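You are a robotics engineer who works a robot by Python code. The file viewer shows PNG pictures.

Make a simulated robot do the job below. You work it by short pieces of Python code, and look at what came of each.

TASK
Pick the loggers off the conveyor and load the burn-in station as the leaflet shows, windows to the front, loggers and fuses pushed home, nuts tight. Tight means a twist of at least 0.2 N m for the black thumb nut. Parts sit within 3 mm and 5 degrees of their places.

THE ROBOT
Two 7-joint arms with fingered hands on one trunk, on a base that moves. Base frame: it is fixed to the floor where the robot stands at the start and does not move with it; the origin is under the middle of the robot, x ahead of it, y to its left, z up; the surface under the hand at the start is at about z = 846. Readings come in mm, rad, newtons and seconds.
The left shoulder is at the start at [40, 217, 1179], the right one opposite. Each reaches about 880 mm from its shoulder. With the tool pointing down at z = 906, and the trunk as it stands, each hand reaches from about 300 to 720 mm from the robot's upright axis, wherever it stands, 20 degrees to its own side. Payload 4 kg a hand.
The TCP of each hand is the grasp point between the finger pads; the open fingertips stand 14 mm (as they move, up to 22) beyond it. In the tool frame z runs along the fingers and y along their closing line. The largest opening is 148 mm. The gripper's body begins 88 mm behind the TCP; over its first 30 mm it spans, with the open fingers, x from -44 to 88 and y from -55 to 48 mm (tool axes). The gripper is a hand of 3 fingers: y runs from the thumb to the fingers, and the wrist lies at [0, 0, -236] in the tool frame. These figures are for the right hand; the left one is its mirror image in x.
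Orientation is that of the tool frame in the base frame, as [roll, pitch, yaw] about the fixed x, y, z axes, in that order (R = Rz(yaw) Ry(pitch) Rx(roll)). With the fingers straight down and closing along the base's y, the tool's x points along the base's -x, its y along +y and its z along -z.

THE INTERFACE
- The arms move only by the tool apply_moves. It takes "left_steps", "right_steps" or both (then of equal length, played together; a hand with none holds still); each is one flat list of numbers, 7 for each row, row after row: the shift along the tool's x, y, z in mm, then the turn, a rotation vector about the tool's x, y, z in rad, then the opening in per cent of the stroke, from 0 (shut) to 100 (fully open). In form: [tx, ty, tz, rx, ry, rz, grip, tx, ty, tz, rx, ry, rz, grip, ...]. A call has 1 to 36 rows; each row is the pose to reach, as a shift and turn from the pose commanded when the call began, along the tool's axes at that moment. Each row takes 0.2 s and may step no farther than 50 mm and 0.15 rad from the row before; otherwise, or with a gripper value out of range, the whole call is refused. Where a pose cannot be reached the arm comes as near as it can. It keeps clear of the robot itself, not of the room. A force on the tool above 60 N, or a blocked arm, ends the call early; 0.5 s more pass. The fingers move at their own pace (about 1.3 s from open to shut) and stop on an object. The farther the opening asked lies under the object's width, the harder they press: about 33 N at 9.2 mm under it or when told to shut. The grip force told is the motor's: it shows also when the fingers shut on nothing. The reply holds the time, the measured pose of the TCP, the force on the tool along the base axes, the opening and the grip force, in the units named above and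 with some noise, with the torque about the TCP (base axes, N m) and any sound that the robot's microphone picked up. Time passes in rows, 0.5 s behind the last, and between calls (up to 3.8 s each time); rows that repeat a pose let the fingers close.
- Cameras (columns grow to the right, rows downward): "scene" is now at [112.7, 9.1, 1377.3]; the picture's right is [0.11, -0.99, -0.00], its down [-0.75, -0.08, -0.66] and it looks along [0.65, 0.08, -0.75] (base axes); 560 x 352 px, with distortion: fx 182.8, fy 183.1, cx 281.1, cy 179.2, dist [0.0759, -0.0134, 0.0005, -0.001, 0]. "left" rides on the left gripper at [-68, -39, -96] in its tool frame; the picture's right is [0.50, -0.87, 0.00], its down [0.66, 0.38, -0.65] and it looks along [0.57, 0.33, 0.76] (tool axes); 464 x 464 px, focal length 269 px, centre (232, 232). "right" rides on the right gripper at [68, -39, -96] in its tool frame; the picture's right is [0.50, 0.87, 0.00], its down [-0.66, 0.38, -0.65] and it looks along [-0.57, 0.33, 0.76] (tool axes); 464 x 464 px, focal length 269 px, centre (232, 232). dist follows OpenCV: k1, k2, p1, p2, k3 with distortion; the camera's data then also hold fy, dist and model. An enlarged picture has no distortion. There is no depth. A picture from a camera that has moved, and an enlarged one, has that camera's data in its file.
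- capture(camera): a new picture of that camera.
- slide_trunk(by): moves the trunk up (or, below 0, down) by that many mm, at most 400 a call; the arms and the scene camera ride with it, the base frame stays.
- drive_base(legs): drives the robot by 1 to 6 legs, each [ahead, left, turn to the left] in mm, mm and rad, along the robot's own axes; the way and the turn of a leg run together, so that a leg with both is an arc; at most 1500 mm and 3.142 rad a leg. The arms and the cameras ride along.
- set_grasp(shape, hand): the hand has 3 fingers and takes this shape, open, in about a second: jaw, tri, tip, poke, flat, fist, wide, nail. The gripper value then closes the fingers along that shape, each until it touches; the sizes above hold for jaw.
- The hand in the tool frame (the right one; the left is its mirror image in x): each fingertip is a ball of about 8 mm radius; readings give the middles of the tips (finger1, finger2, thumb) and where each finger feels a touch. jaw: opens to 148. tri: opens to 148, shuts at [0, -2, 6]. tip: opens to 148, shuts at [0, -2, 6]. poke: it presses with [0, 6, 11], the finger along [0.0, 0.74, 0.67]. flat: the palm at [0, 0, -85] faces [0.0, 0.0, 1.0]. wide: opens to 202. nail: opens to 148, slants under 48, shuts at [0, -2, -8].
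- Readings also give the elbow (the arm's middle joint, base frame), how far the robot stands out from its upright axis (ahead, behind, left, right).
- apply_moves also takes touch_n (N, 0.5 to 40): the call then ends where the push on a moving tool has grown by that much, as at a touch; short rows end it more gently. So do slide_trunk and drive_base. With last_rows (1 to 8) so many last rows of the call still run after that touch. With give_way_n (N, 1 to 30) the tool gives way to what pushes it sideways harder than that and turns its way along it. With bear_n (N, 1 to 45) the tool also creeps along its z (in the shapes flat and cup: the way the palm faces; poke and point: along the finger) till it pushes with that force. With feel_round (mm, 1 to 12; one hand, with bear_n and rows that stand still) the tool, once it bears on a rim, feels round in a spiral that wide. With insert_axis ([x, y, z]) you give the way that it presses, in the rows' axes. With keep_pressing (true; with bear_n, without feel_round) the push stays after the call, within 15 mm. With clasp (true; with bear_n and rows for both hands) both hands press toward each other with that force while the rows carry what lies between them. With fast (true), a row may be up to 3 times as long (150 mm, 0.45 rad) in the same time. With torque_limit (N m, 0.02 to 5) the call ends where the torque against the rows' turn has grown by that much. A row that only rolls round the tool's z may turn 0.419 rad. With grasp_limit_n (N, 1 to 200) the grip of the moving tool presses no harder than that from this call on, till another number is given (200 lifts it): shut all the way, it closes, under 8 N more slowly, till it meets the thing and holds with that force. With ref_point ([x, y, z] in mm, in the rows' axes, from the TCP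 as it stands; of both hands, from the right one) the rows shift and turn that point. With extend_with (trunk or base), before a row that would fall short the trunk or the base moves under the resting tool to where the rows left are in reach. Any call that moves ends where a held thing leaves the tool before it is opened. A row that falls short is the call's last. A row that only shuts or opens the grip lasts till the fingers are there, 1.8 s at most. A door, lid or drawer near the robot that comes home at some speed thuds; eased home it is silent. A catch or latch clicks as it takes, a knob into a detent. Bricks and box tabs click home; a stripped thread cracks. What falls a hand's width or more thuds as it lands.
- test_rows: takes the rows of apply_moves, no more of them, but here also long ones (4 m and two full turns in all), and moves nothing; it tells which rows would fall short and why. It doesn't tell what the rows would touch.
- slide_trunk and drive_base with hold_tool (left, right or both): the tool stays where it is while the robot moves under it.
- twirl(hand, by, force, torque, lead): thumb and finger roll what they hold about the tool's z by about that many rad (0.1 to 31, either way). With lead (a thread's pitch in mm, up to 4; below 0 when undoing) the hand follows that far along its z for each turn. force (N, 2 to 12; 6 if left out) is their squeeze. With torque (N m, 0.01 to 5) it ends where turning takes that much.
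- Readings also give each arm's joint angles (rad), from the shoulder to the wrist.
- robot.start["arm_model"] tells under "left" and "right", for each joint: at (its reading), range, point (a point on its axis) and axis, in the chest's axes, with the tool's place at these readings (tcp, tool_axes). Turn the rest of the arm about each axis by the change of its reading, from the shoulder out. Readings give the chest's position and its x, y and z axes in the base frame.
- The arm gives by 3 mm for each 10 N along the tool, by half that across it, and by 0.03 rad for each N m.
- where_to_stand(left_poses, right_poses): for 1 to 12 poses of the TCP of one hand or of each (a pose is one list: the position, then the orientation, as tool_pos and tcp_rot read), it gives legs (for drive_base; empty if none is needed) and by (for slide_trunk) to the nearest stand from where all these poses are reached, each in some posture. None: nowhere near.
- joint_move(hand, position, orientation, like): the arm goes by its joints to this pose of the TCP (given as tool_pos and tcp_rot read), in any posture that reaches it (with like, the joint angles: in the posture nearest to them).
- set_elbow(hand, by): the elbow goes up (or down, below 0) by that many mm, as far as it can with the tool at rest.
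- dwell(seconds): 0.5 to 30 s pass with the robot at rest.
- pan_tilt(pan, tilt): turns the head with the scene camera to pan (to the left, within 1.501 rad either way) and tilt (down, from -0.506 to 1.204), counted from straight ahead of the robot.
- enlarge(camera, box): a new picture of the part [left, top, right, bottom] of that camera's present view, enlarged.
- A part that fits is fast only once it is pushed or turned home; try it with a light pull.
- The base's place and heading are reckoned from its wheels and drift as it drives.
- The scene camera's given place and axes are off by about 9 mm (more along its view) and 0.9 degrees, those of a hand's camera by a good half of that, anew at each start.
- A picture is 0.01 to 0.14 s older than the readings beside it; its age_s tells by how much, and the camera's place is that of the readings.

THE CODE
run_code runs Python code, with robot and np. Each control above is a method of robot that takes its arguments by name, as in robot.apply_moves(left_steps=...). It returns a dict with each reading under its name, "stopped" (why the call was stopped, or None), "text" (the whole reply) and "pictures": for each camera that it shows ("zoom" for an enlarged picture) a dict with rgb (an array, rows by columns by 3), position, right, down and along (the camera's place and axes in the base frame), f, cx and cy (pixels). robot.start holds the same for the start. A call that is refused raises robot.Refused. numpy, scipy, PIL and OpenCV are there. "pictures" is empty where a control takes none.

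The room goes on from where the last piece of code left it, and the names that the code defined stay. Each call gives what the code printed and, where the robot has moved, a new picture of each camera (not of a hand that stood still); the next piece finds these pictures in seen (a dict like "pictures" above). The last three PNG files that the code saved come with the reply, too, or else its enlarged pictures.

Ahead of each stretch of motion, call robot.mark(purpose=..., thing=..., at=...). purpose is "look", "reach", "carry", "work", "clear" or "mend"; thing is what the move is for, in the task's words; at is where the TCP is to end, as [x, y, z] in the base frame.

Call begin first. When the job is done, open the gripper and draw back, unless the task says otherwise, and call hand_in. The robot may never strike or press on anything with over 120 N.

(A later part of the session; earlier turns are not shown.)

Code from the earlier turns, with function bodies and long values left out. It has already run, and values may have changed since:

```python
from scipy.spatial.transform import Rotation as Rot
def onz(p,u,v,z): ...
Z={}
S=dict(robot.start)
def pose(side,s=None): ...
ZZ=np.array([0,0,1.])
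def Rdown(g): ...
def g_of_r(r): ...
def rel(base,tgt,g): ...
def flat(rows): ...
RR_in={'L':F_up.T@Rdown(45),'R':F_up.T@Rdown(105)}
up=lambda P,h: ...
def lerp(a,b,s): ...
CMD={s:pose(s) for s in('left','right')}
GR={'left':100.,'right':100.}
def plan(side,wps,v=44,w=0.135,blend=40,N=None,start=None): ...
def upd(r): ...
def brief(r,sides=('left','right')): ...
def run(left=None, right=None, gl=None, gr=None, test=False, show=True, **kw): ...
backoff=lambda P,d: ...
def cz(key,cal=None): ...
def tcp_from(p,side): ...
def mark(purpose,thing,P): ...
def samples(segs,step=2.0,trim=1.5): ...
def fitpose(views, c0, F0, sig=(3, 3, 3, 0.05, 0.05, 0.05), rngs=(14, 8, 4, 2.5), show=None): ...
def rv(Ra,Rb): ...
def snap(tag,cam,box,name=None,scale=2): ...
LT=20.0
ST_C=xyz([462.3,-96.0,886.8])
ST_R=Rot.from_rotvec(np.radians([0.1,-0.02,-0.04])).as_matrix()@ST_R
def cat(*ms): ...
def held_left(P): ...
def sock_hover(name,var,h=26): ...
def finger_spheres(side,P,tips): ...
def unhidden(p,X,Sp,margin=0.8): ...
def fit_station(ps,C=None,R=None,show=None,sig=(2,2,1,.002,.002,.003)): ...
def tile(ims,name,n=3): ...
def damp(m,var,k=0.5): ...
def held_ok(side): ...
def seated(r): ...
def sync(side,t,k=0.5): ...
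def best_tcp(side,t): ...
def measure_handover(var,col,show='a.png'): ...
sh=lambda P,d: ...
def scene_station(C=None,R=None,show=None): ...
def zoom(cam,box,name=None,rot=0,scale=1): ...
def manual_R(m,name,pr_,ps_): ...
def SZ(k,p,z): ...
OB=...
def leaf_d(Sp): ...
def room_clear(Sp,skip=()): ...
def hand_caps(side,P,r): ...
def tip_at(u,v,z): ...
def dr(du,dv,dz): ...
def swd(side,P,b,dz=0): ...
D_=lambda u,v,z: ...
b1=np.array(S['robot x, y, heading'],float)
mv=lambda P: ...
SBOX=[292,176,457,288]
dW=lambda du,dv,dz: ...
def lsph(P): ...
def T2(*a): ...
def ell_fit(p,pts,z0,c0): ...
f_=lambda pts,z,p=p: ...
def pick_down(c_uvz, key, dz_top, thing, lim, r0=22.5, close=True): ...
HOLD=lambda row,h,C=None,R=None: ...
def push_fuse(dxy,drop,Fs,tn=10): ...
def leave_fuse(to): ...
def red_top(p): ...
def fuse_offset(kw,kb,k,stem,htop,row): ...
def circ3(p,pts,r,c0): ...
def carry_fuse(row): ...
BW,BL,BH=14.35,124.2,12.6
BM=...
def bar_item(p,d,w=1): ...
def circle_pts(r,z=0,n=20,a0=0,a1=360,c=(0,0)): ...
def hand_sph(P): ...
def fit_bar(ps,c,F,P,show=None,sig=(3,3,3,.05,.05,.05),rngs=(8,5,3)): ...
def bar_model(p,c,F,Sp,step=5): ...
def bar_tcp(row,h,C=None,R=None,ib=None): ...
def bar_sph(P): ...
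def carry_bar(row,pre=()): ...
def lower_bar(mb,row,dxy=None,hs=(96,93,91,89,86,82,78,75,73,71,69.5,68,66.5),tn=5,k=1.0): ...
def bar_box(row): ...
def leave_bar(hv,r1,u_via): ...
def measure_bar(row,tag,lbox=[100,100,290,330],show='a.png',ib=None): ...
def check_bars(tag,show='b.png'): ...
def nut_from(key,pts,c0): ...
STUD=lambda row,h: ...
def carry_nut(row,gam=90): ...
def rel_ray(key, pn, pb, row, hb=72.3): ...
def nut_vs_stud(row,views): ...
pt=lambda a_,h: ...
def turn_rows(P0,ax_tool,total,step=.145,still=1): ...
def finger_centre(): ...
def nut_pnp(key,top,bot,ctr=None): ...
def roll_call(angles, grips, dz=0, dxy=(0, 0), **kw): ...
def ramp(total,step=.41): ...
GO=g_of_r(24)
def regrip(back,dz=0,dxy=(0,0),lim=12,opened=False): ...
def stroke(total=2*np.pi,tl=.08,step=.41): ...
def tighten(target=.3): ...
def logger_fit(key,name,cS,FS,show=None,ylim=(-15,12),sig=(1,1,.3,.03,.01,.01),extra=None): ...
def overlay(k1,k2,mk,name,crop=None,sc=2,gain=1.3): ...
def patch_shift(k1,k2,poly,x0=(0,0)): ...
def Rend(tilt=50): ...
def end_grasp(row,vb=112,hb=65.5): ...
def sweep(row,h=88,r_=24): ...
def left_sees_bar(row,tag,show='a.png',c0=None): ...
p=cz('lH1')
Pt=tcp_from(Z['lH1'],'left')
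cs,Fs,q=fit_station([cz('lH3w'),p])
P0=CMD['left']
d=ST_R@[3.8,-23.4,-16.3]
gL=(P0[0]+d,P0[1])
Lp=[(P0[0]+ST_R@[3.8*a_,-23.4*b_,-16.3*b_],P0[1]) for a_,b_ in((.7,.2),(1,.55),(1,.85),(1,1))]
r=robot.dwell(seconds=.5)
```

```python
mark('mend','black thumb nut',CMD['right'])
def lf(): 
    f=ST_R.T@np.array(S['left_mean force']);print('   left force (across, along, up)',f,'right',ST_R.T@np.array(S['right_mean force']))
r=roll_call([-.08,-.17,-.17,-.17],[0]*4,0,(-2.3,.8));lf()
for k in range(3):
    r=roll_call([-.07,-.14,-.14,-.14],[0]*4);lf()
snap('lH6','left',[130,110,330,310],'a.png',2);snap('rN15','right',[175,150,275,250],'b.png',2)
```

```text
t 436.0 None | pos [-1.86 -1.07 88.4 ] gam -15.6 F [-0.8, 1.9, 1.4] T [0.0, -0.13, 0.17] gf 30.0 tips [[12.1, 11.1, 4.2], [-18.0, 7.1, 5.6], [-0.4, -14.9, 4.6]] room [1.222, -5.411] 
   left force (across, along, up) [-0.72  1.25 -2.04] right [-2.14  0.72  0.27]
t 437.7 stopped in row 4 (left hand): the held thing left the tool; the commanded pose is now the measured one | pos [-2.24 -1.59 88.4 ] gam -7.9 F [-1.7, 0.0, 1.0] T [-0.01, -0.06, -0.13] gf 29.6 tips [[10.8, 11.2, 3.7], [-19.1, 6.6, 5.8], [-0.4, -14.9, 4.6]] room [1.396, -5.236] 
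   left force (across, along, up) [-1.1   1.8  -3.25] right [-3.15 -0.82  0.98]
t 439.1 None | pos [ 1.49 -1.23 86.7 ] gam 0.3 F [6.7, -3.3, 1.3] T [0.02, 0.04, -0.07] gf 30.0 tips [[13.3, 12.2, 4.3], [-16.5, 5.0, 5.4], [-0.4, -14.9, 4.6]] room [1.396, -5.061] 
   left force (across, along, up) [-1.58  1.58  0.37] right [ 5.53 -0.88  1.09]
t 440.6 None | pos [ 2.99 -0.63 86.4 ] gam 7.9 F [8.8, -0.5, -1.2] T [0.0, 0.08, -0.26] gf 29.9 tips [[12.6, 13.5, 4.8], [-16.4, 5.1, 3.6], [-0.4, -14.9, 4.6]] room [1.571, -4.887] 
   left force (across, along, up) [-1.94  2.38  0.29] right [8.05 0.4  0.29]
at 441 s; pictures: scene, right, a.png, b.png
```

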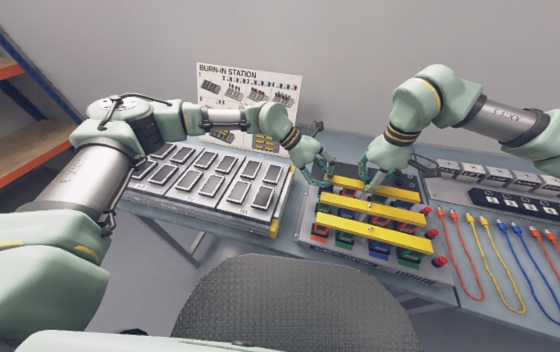

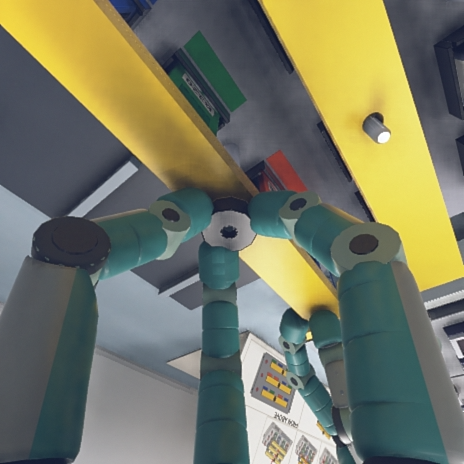

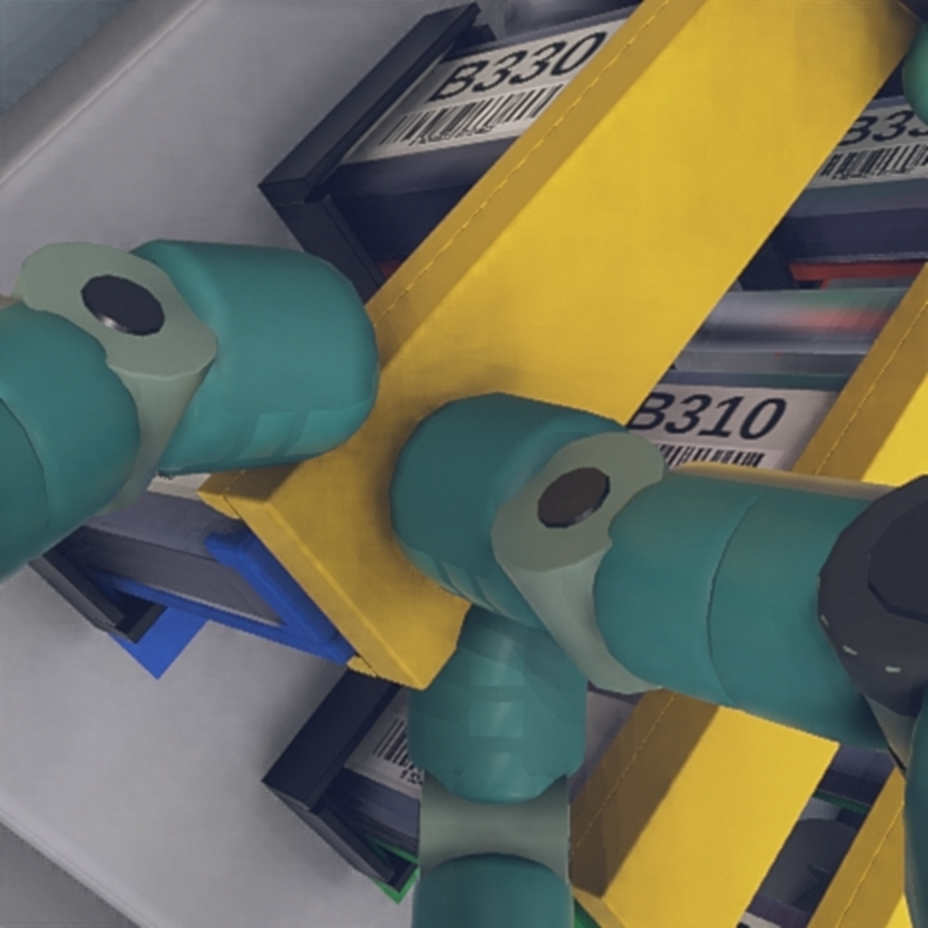

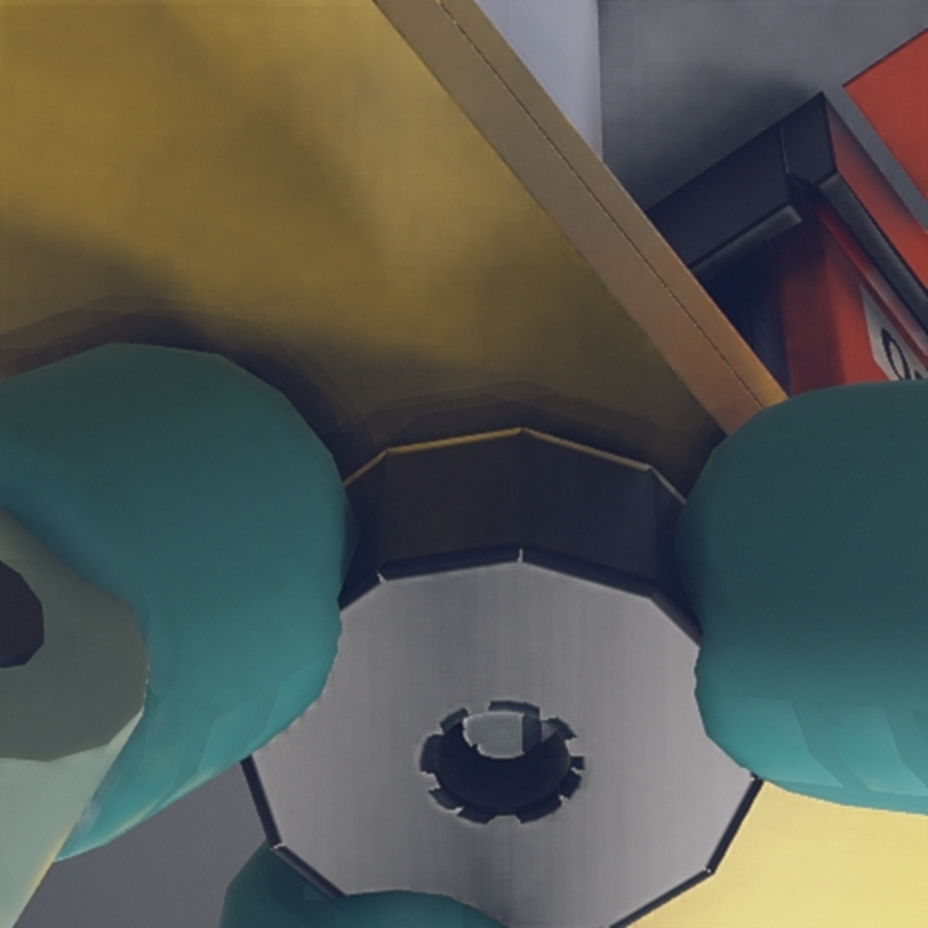

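```python
import inspect
for k in ['right_tool_pos','right_tcp_rot','right_ft_force','right_ft_torque','right_fingertips','left_tool_pos','left_ft_force','left_fingertips','left_touch','right_touch']:
    print(k,S.get(k))
print('cmd right',ST_R.T@(CMD['right'][0]-STUD('b',0)),'meas',ST_R.T@(pose('right')[0]-STUD('b',0)))
print('ST_C',ST_C,'ST_R',ST_R)
print(RR_in,LT)
snap('s900','scene',SBOX,'a.png',2)
snap('r900','right',[82,82,382,382],'b.png',2)
snap('l900','left',[82,82,382,382],'c.png',2)
```

```text
right_tool_pos [424.4, -213.9, 973.2]
right_tcp_rot [-3.136, 0.006, -3.004]
right_ft_force [8.8, -0.5, -1.2]
right_ft_torque [0.0, 0.08, -0.26]
right_fingertips [[12.6, 13.5, 4.8], [-16.4, 5.1, 3.6], [-0.4, -14.9, 4.6]]
left_tool_pos [453.6, -107.1, 966.1]
left_ft_force [-1.0, 1.5, 0.2]
left_fingertips [[-19.6, 9.0, 5.1], [19.8, 9.2, 5.2], [0.0, 0.7, 0.3]]
left_touch [[-14.3, 9.3, 4.7], [15.2, 9.4, 4.6], [0.1, 7.4, 4.5]]
right_touch [[9.0, 10.1, 5.3], [-11.6, 4.5, 3.4], [0.1, -10.3, 5.4]]
cmd right [ 0.01 -0.13 89.3 ] meas [ 2.99 -0.63 86.4 ]
ST_C [ 421.7  -212.38  886.8 ] ST_R [[ 0.97  0.25 -0.  ]
 [-0.25  0.97 -0.  ]
 [-0.    0.    1.  ]]
{'L': array([[-0.87,  0.5 ,  0.  ],
       [-0.  , -0.  , -1.  ],
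       [ 0.5 ,  0.87, -0.  ]]), 'R': array([[-0.87, -0.5 ,  0.  ],
       [ 0.  , -0.  , -1.  ],
       [-0.5 ,  0.87, -0.  ]]), 'F': array([[ 0.,  1.,  0.],
       [-0., -0., -1.],
       [ 1., -0., -0.]])} 20.0
at 441 s; pictures: a.png, b.png, c.png
```

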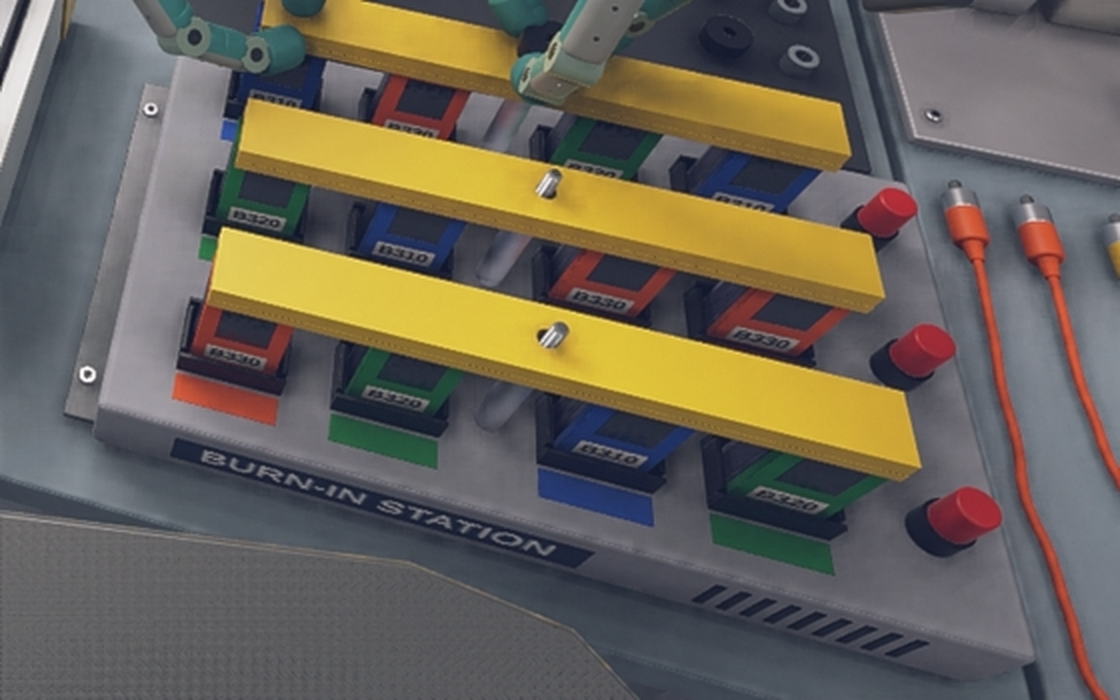

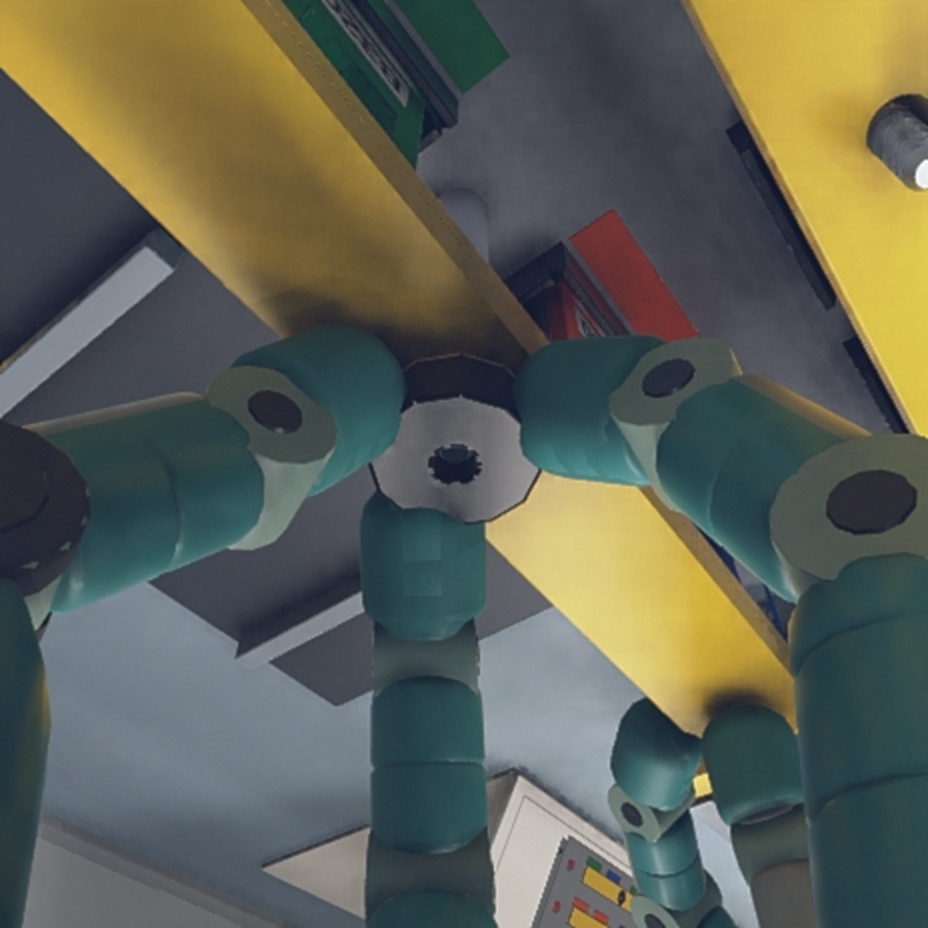

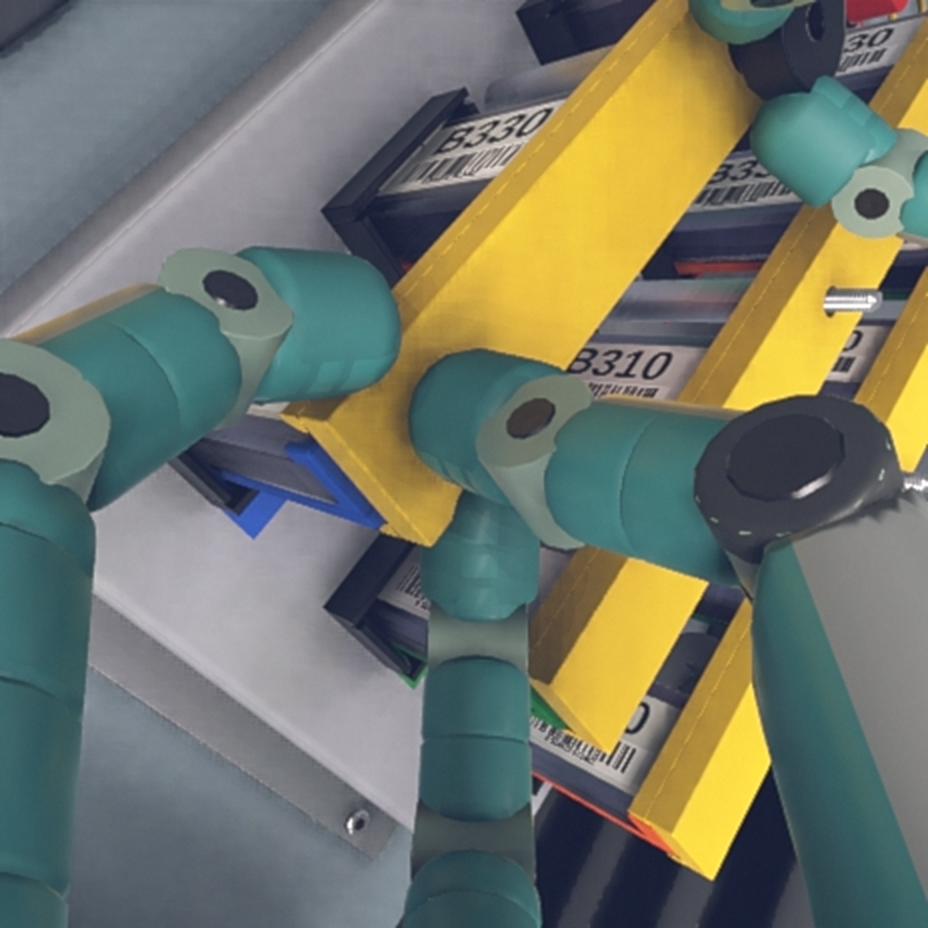

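```python
mark('mend','black thumb nut',(STUD('b',87),None))
A=list(-np.arange(1,9)*.1)
r=roll_call(A,[0]*len(A),dxy=np.array([2.5,-.2]))
print(S['left_ft_force'],S['left_tool_pos'],S['left_fingertips'])
```

```text
t 442.3 stopped in row 6 (right hand): the held thing left the tool; the commanded pose is now the measured one | pos [ 9.35 -7.13 85.01] gam 31.8 F [7.2, -11.4, 2.2] T [-0.03, -0.02, -0.03] gf 30.0 tips [[9.8, -14.6, -1.0], [14.5, 0.6, -7.8], [-0.1, -5.4, 4.4]] room [2.094, -4.538] pop
[1.2, 3.1, -2.7] [453.8, -107.1, 966.4] [[-19.6, 9.0, 5.1], [20.0, 9.9, 4.6], [0.0, -0.4, 1.7]]
at 443 s; pictures: scene, right
```

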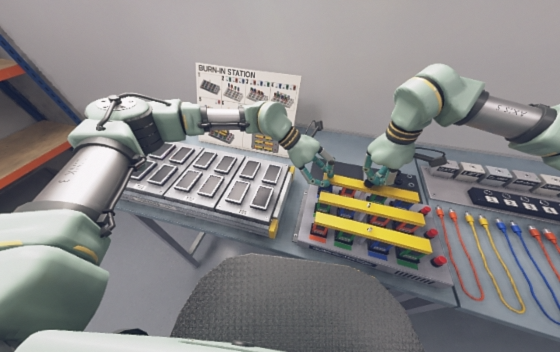

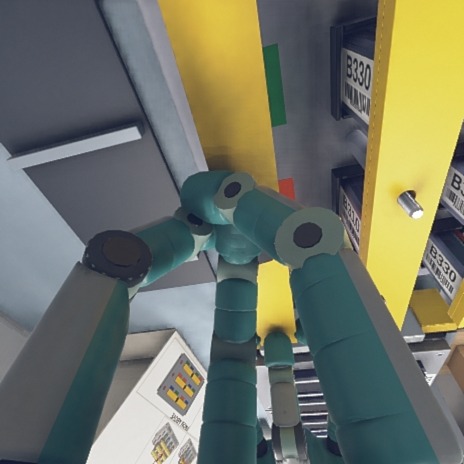

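```python
CMD['right']=pose('right');P0=CMD['right']
Rg=Rdown(20)
hv=(STUD('b',106)+ST_R@[.5,0,0],Rg)
Rp=[(P0[0]+ST_R@[2,-2,7],P0[1]),(P0[0]+ST_R@[1,-1,16],P0[1]),(P0[0]+ST_R@[-2,2,21],lerp(P0,hv,.4)[1]),lerp((P0[0]+ST_R@[-2,2,21],lerp(P0,hv,.4)[1]),hv,.7),hv]
mark('mend','black thumb nut',hv)
r=run(None,Rp,None,[3,10,GO,GO,GO]);print(r.get('heard'))
print(ST_R.T@(pose('right')[0]-STUD('b',0)),S['left_ft_force'])
snap('s901','scene',SBOX,'a.png',2)
snap('r901','right',[132,132,332,332],'b.png',2)
snap('l901','left',[182,42,432,292],'c.png',2)
```

```text
t 444.2 stopped: None
  right [ 420.8 -208.7  991.9] err [-1.35  3.99 -0.9 ] [-0.05  0.23  0.09] F [-0.8, -1.0, 0.1] T [-0.03, 0.0, -0.03] op 31.5 gf 0.1 tips [[21.0, 12.4, 6.1], [-20.9, 12.5, 6.4], [0.3, -23.4, 6.2]]
  + left_touch : [[-14.0, 7.3, 5.0], [14.7, 8.4, 5.4], [-0.1, 6.4, 5.7]]
  + right joints allow a turn about the tool's z of : [1.92, -4.712]
None
[ -1.82   3.52 105.09] [-0.2, 0.5, -0.5]
at 444 s; pictures: scene, right, a.png, b.png, c.png
```

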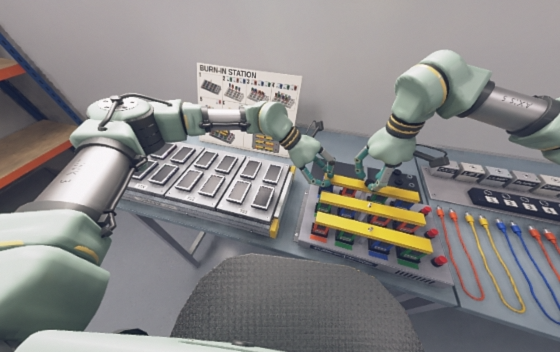

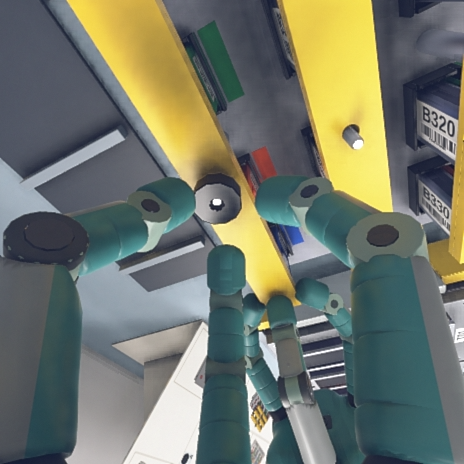

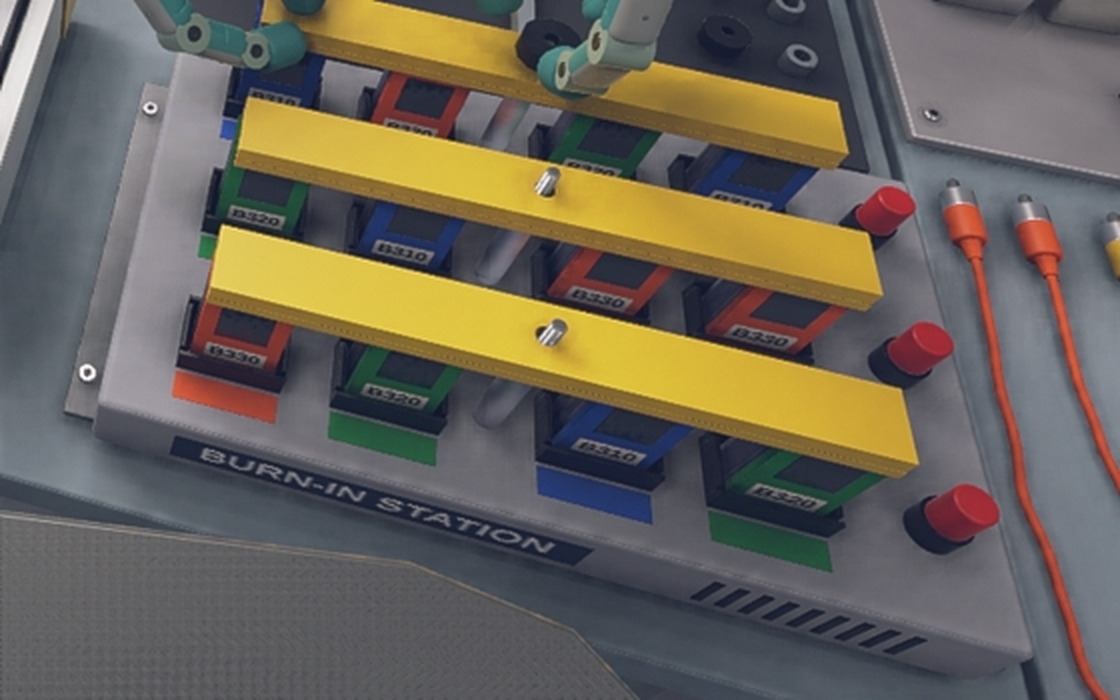

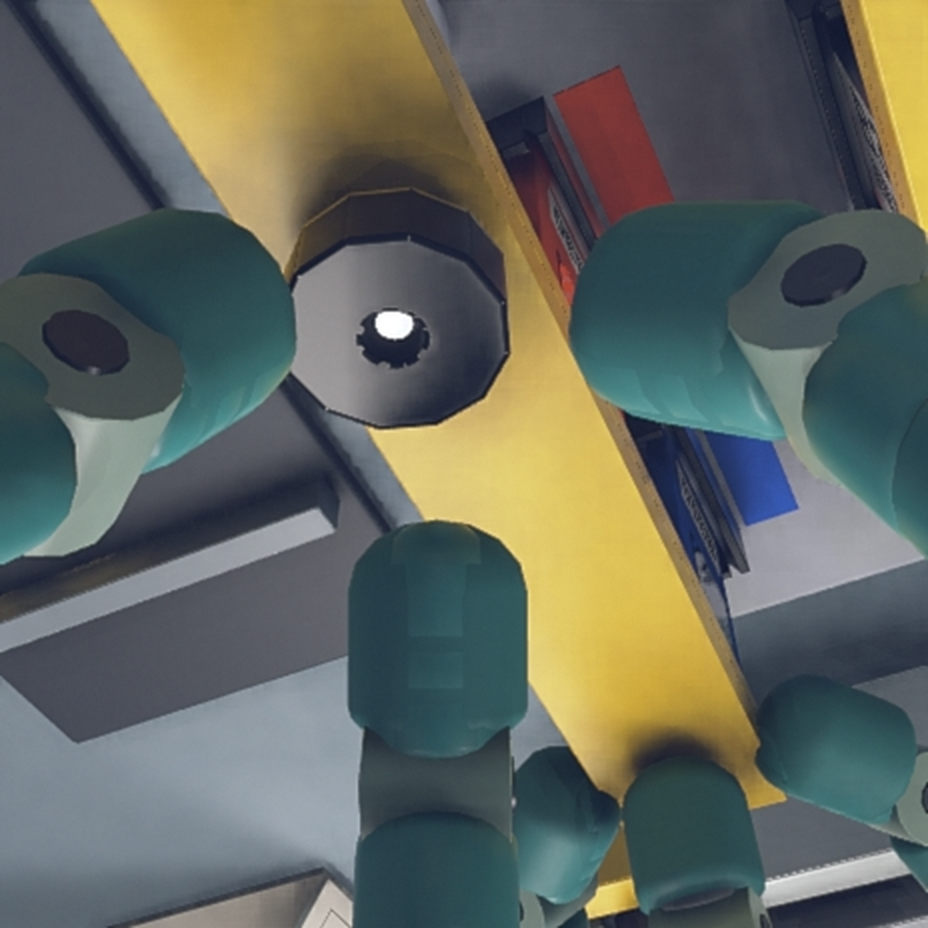

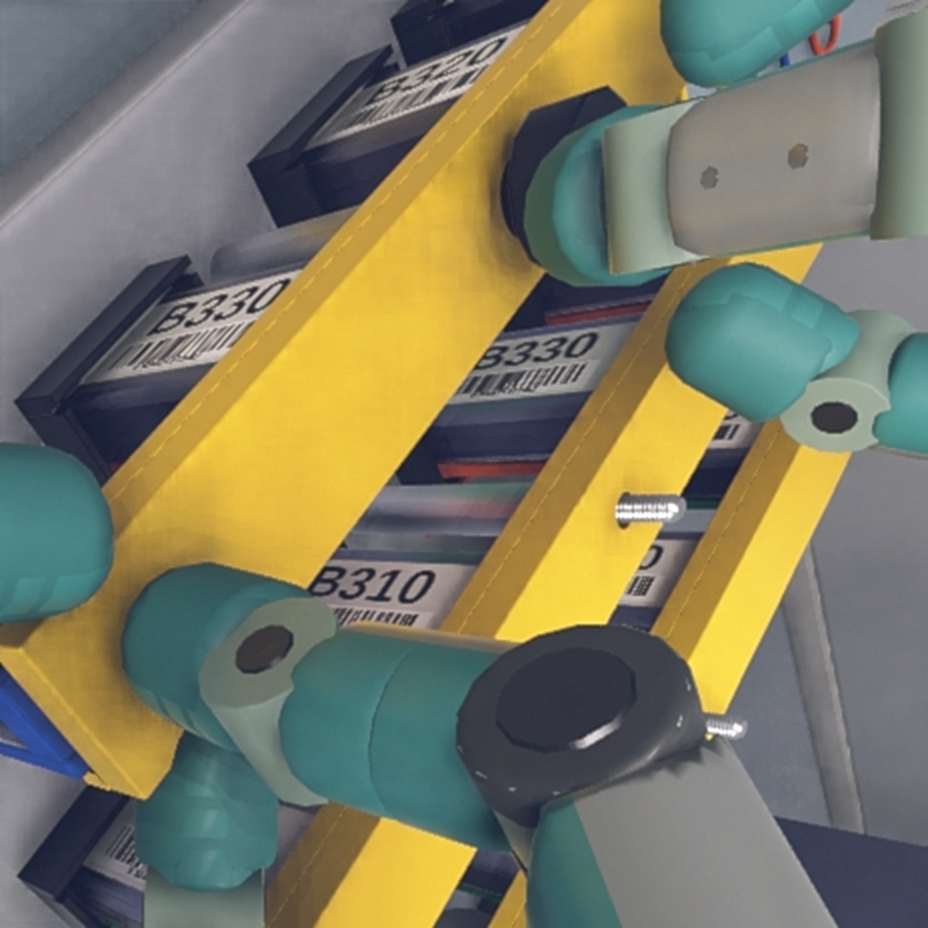

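```python
pts=[(354,236),(411,236),(466,257),(502,299),(510,349),(490,396),(445,425),(385,428),(331,412),(310,262)]
c,e,az=nut_from('r901',pts,STUD('b',87.3))
Pt=tcp_from(Z['r901'],'right')
print('nut',ST_R.T@(c-STUD('b',0)),e,az,'tcp',ST_R.T@(Pt[0]-STUD('b',0)),'in tool',Pt[1].T@(c-Pt[0]))
print(ST_R.T@(onz(cz('r901'),394.5/2,338.5/2,STUD('b',87.3)[2])-STUD('b',0)))
```

```text
nut [ 0.5   1.42 87.78] 0.53 -3.2406192756933954 tcp [ -3.37   3.16 106.35] in tool [-2.26 -3.65 18.57]
[ 0.72  1.7  87.3 ]
at 444 s; pictures: none, as the robot has not moved
```

```python
CMD['right']=pose('right');P0=CMD['right']
d=ST_R@np.array([3.5,-1.9,0])
mark('mend','black thumb nut',(STUD('b',89),None))
A=ramp(1.7)
# roll with the shift spread over the rows
Rp=[(P0[0]+d*min(1,(i+1)/2)-ZZ*0,P0[1]@Rot.from_rotvec([0,0,a]).as_matrix()) for i,a in enumerate(A)]
r=roll_call(A,[GO]*len(A),dz=6,dxy=d[:2])
snap('r902','right',[132,132,332,332],'b.png',2)
```

```text
Traceback (most recent call last):
  File "code211", line 7, in <module>
    r=roll_call(A,[GO]*len(A),dz=6,dxy=d[:2])
  File "code190", line 6, in roll_call
    r=robot.apply_moves(right_steps=st,**kw);upd(r);GR['right']=grips[-1]
Refused: row 1 steps farther than a row can; nothing moved
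at 444 s; pictures: scene
```

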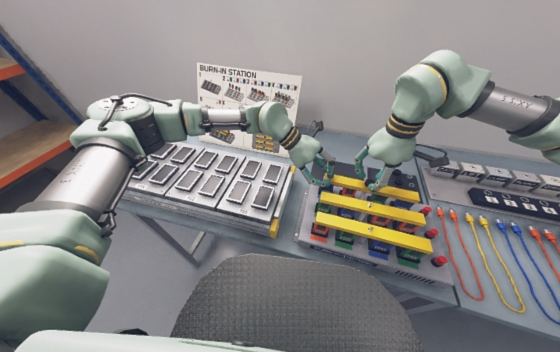

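```python
P0=CMD['right'];rz_=lambda a:P0[1]@Rot.from_rotvec([0,0,a]).as_matrix()
p1=P0[0]+d-3*ZZ
Rp=[(p1,rz_(.14))]+[(p1,rz_(a)) for a in(.55,.96,1.37)]+[(p1-7*ZZ,rz_(1.51)),(p1-12*ZZ,rz_(1.65)),(p1-13.3*ZZ,rz_(1.7))]
r=run(None,Rp,None,GO)
print(ST_R.T@(pose('right')[0]-STUD('b',0)))
snap('r902','right',[132,132,332,332],'b.png',2)
```

```text
t 446.1 stopped: None
  right [ 423.3 -210.5  978. ] err [-0.4   0.93  2.4 ] [ 0.26  0.15 -0.18] F [0.2, -0.2, -0.2] T [0.03, 0.02, -0.02] op 31.5 gf 0.1 tips [[21.0, 12.4, 6.1], [-20.9, 12.5, 6.4], [0.3, -23.4, 6.2]]
  + left_touch : [[-13.6, 9.0, 4.6], [14.9, 9.0, 5.0], [0.2, 6.8, 5.6]]
  + right joints allow a turn about the tool's z of : [0.175, -6.283]
[ 1.06  2.39 91.2 ]
at 446 s; pictures: scene, right, b.png
```

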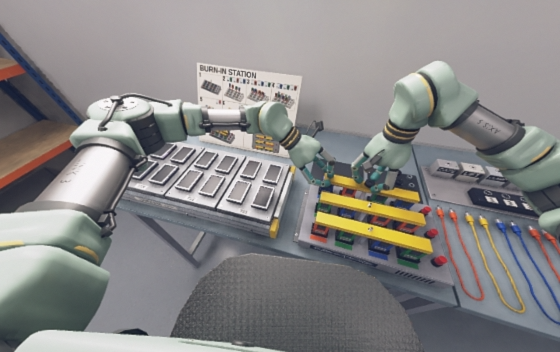

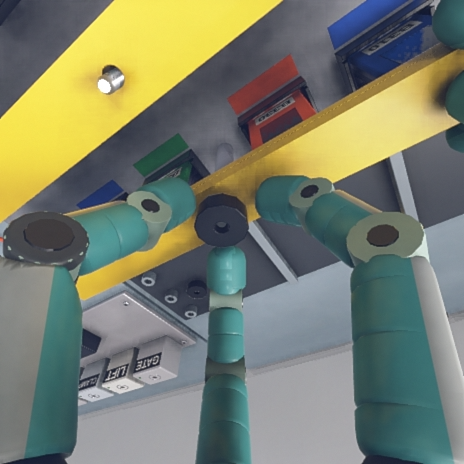

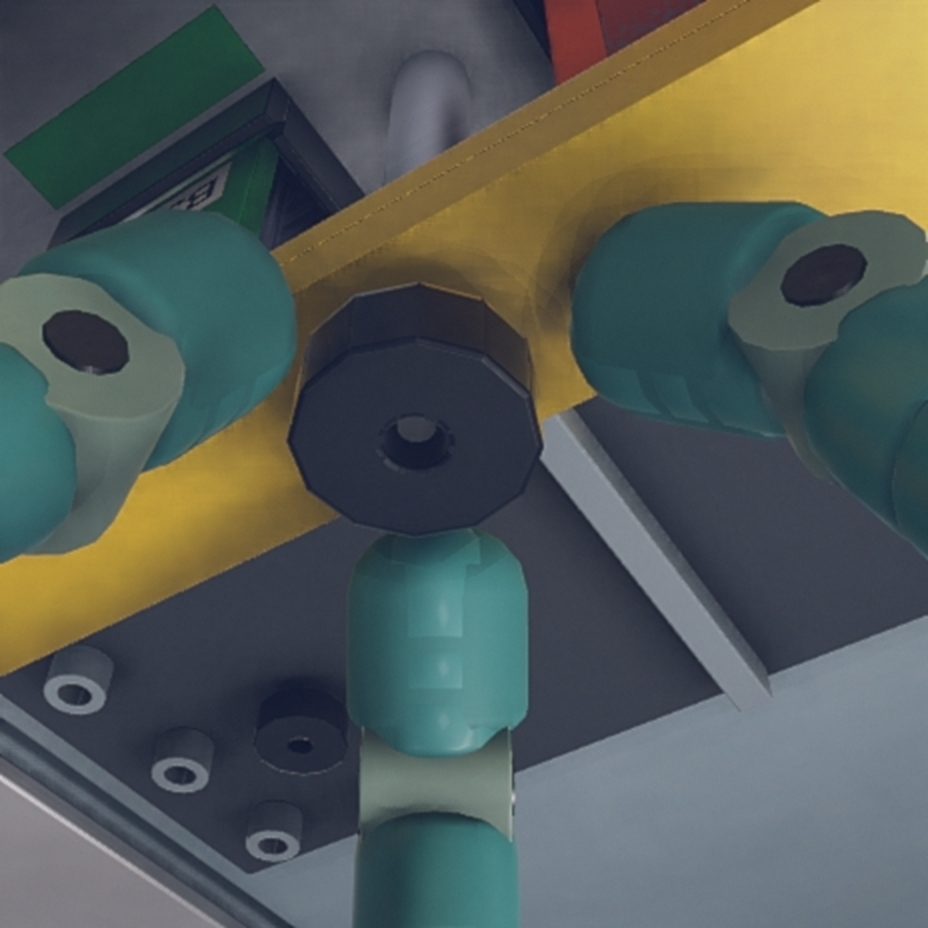

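```python
pts=[(418,337),(477,350),(524,388),(543,441),(528,495),(481,528),(415,536),(350,524),(302,488),(288,438),(310,385),(357,349)]
c,e,az=nut_from('r902',pts,STUD('b',87.3))
Pt=tcp_from(Z['r902'],'right')
print('nut',ST_R.T@(c-STUD('b',0)),e,az,'tcp',ST_R.T@(Pt[0]-STUD('b',0)),'in tool',Pt[1].T@(c-Pt[0]))
```

```text
nut [ 0.36  1.42 89.76] 0.51 -4.301658037195939 tcp [ 0.19  3.16 91.03] in tool [-1.63 -0.64  1.27]
at 446 s; pictures: none, as the robot has not moved
```

```python
P0=CMD['right'];dd=P0[1]@np.array([-1.1,-.3,0])
r=roll_call([0,0],[GO,0],dz=.8,dxy=dd[:2],grasp_limit_n=15)
A=list(-np.arange(1,9)*.07)
r=roll_call(A,[0]*len(A),torque_limit=.2)
```

```text
t 447.2 None | pos [ 1.61  1.08 90.8 ] gam -77.4 F [0.6, 0.1, -0.2] T [-0.04, 0.02, 0.01] gf 10.3 tips [[15.4, 7.9, 6.2], [-16.1, 9.4, 6.4], [-0.4, -20.1, 6.1]] room [0.175, -6.283] 
t 449.5 None | pos [ 3.27  0.28 89.6 ] gam -45.5 F [1.3, -2.0, 0.7] T [0.0, -0.05, -0.03] gf 14.9 tips [[15.4, 7.3, 4.6], [-13.6, 7.6, 5.0], [0.5, -19.0, 4.6]] room [0.698, -5.934]
at 449 s; pictures: scene, right
```

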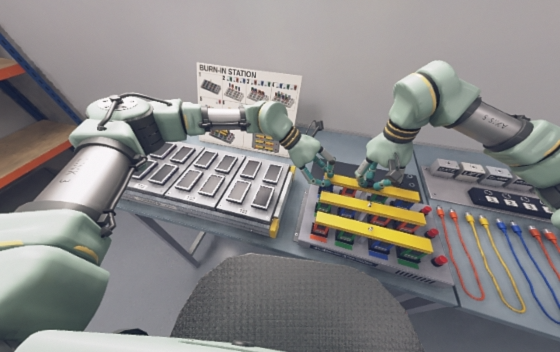

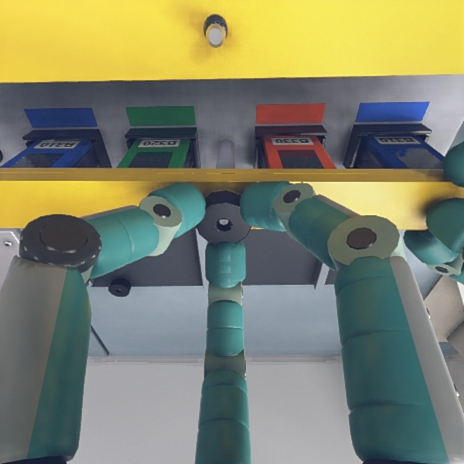

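```python
CMD['left']=(pose('left')[0],CMD['left'][1]);PL=CMD['left']
lw=backoff(PL,130);lw=(lw[0]+ST_R@[0,15,10],lw[1])
Lp=[PL,PL,backoff(PL,6)]+plan('left',[backoff(PL,50),lw],start=backoff(PL,6),v=25)
print(len(Lp),lw[0],swd('left',lw,b1))
A=ramp(-5.65);n=max(len(A),len(Lp));print(len(A))
Lp+=[Lp[-1]]*(n-len(Lp));gl=[g_of_r(26),g_of_r(31)]+[g_of_r(31)]*(n-2)
ls=flat([rel(PL,p,g) for p,g in zip(Lp,gl)])
print(robot.test_rows(left_steps=ls)['text'][:200])
print(OB.keys())
```

```text
11 [ 483.22    5.25 1059.47] 496.847361622886
15
every row is in reach
left fingertips at the last pose, as now bent (base frame): [[503.0, 1.0, 1051.0], [464.0, 12.0, 1050.0], [483.0, 5.0, 1059.0]]
dict_keys(['stop', 'pallets', 'nests', 'deck', 'table', 'rail', 'gate', 'fuses', 'barb', 'barm', 'barf'])
at 449 s; pictures: scene
```

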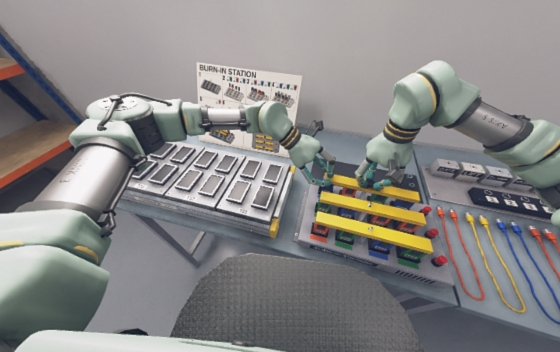

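```python
def hh(Pl,Pr,rl=31,rr=28):
    a=hand_caps('left',Pl,rl);b=hand_caps('right',Pr,rr);return (np.linalg.norm(a[:,None,:3]-b[None,:,:3],axis=2)-a[:,None,3]-b[None,:,3]).min().round()
for dist in (130,160):
    lw=backoff(PL,dist);lw=(lw[0]+ST_R@[0,15,0],lw[1])
    print(dist,lw[0],[room_clear(hand_caps('left',lw,31))])
    for var in 'FRL':
        P=sock_hover('b0',var,1.2);g=np.degrees(np.arctan2(*(-P[1][:2,1])[::-1]))+90
        print('  ',var,round(g),ST_R.T@(P[0]-ST_C),hh(lw,P),hh(lw,up(P,30)),[room_clear(hand_caps('right',sock_hover(nm,var,1.2),27),('barb',)) for nm in('b0','b1','b2','b3')])
print(OB)
```

```text
130 [ 483.23    5.27 1049.47] [('nests', 89)]
   F -15 [ -0.  103.1  62. ] 43.0 46.0 [('loggers', 3), ('loggers', -12), ('loggers', 3), ('loggers', 5)]
   R 105 [ -0.  103.1  62. ] 43.0 46.0 [('loggers', 3), ('loggers', -12), ('loggers', 3), ('loggers', 5)]
   L 45 [ -0.  112.9  62. ] 33.0 31.0 [('loggers', 5), ('loggers', 3), ('loggers', -12), ('loggers', 3)]
160 [ 489.07   27.46 1068.79] [('nests', 105)]
   F -15 [ -0.  103.1  62. ] 68.0 66.0 [('loggers', 3), ('loggers', -12), ('loggers', 3), ('loggers', 5)]
   R 105 [ -0.  103.1  62. ] 68.0 66.0 [('loggers', 3), ('loggers', -12), ('loggers', 3), ('loggers', 5)]
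   L 45 [ -0.  112.9  62. ] 59.0 56.0 [('loggers', 5), ('loggers', 3), ('loggers', -12), ('loggers', 3)]
{'stop': ((290, 123, 872), (522, 145, 916)), 'pallets': ((290, 146, 872), (521, 640, 926.5)), 'nests': ((320, 163, 926), (495, 615, 940)), 'deck': ((280, -290, 846), (501, 62, 887)), 'table': ((250, -400, 800), (850, 700, 846)), 'rail': ((515, 143, 846), (534, 640, 911)), 'gate': ((630, -400, 846), (700, -342, 895)), 'fuses': ((312, -278, 887), (473, -256, 918)), 'barb': ((np.float64(447.3), np.float64(-221.0), 946), (np.float64(477.3), np.float64(29.0), 959.5)), 'barm': ((np.float64(377.3007211456966), np.float64(-221.31765540263626), 946), (np.float64(407.3007211456966), np.float64(28.682344597363738), 959.5)), 'barf': ((np.float64(307.3014422913933), np.float64(-221.63531080527252), 946), (np.float64(337.3014422913933), np.float64(28.364689194727475), 959.5))}
at 449 s; pictures: none, as the robot has not moved
```

```python
lw=backoff(PL,150);lw=(lw[0]+ST_R@[0,15,0],lw[1]);LW=lw
Lp=[PL,PL,backoff(PL,6)]+plan('left',[backoff(PL,50),lw],start=backoff(PL,6),v=25)
A=ramp(-5.65);n=len(A);Lp+=[Lp[-1]]*(n-len(Lp));gl=[g_of_r(27),g_of_r(31)]+[g_of_r(31)]*(n-2);assert len(Lp)==n
ls=flat([rel(PL,p,g) for p,g in zip(Lp,gl)])
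mark('mend','black thumb nut',(STUD('b',90),None))
r=roll_call(A,[0]*n,left_steps=ls)
if not r['stopped']:
    CMD['left']=lw;GR['left']=gl[-1]
print(S['left_tool_pos'],lw[0])
```

```text
t 453.9 None | pos [ 1.91 -0.08 90.4 ] gam -81.5 F [-1.3, -5.0, 3.3] T [-0.01, 0.01, -0.02] gf 14.9 tips [[15.4, 7.3, 4.6], [-13.9, 9.0, 4.3], [0.6, -18.1, 5.6]] room [6.283, -0.175] 
[486.6, 20.1, 1062.9] [ 487.12   20.06 1062.35]
at 454 s; pictures: scene, right, left
```

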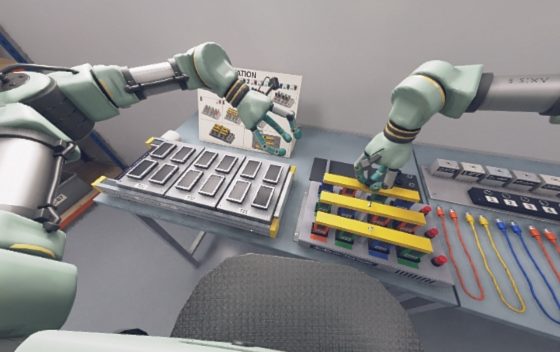

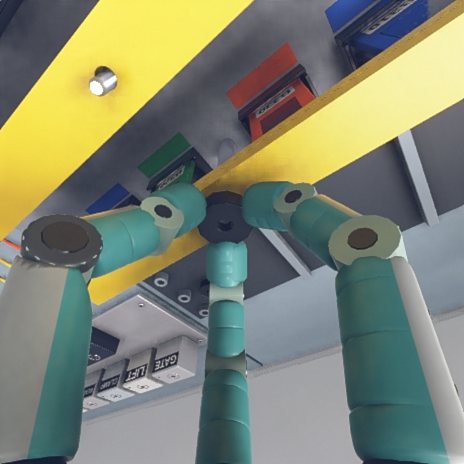

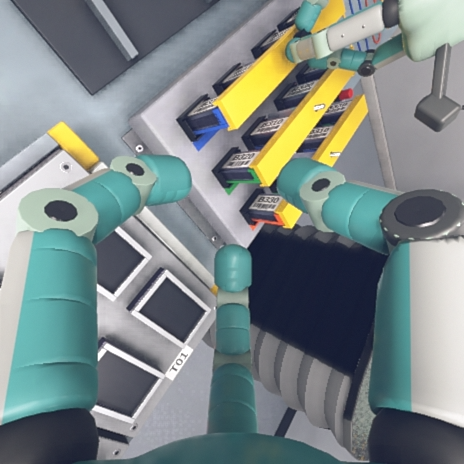

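```python
r=regrip(-2*np.pi,dz=-1.3,dxy=(-.2,-.8))
if not r['stopped']: r=stroke(-2*np.pi,tl=.12)
if not r['stopped']: r=regrip(-2*np.pi,dz=-1.)
if not r['stopped']: r=stroke(-2*np.pi,tl=.12)
snap('r903','right',[132,132,332,332],'b.png',2)
snap('l903','left',[232,0,392,160],'c.png',2)
```

```text
t 459.0 None | pos [ 1.5   0.33 90.1 ] gam -81.6 F [0.6, -0.7, -0.6] T [0.0, -0.01, 0.0] gf 8.2 tips [[14.9, 7.7, 5.1], [-15.9, 9.5, 6.3], [0.2, -18.5, 4.9]] room [0.0, -6.283] 
t 463.0 None | pos [ 1.48  0.02 90.9 ] gam -81.6 F [-1.5, -3.1, 0.8] T [-0.02, 0.04, -0.03] gf 12.2 tips [[15.3, 9.4, 5.7], [-14.7, 8.4, 5.9], [-0.2, -17.8, 5.4]] room [6.283, -0.175] 
t 468.1 None | pos [ 1.58  1.18 90.6 ] gam -81.7 F [-0.9, -0.9, -0.2] T [-0.04, 0.01, 0.01] gf 8.3 tips [[15.3, 9.4, 5.7], [-15.6, 7.8, 6.2], [0.2, -18.4, 5.7]] room [0.0, -6.283] 
t 472.1 None | pos [ 0.74 -1.11 91.9 ] gam -81.5 F [-2.0, -1.4, 1.6] T [0.04, 0.04, -0.02] gf 11.7 tips [[16.2, 8.9, 5.8], [-14.5, 9.0, 6.2], [-0.1, -18.7, 6.0]] room [6.283, -0.175]
at 472 s; pictures: scene, b.png, c.png
```

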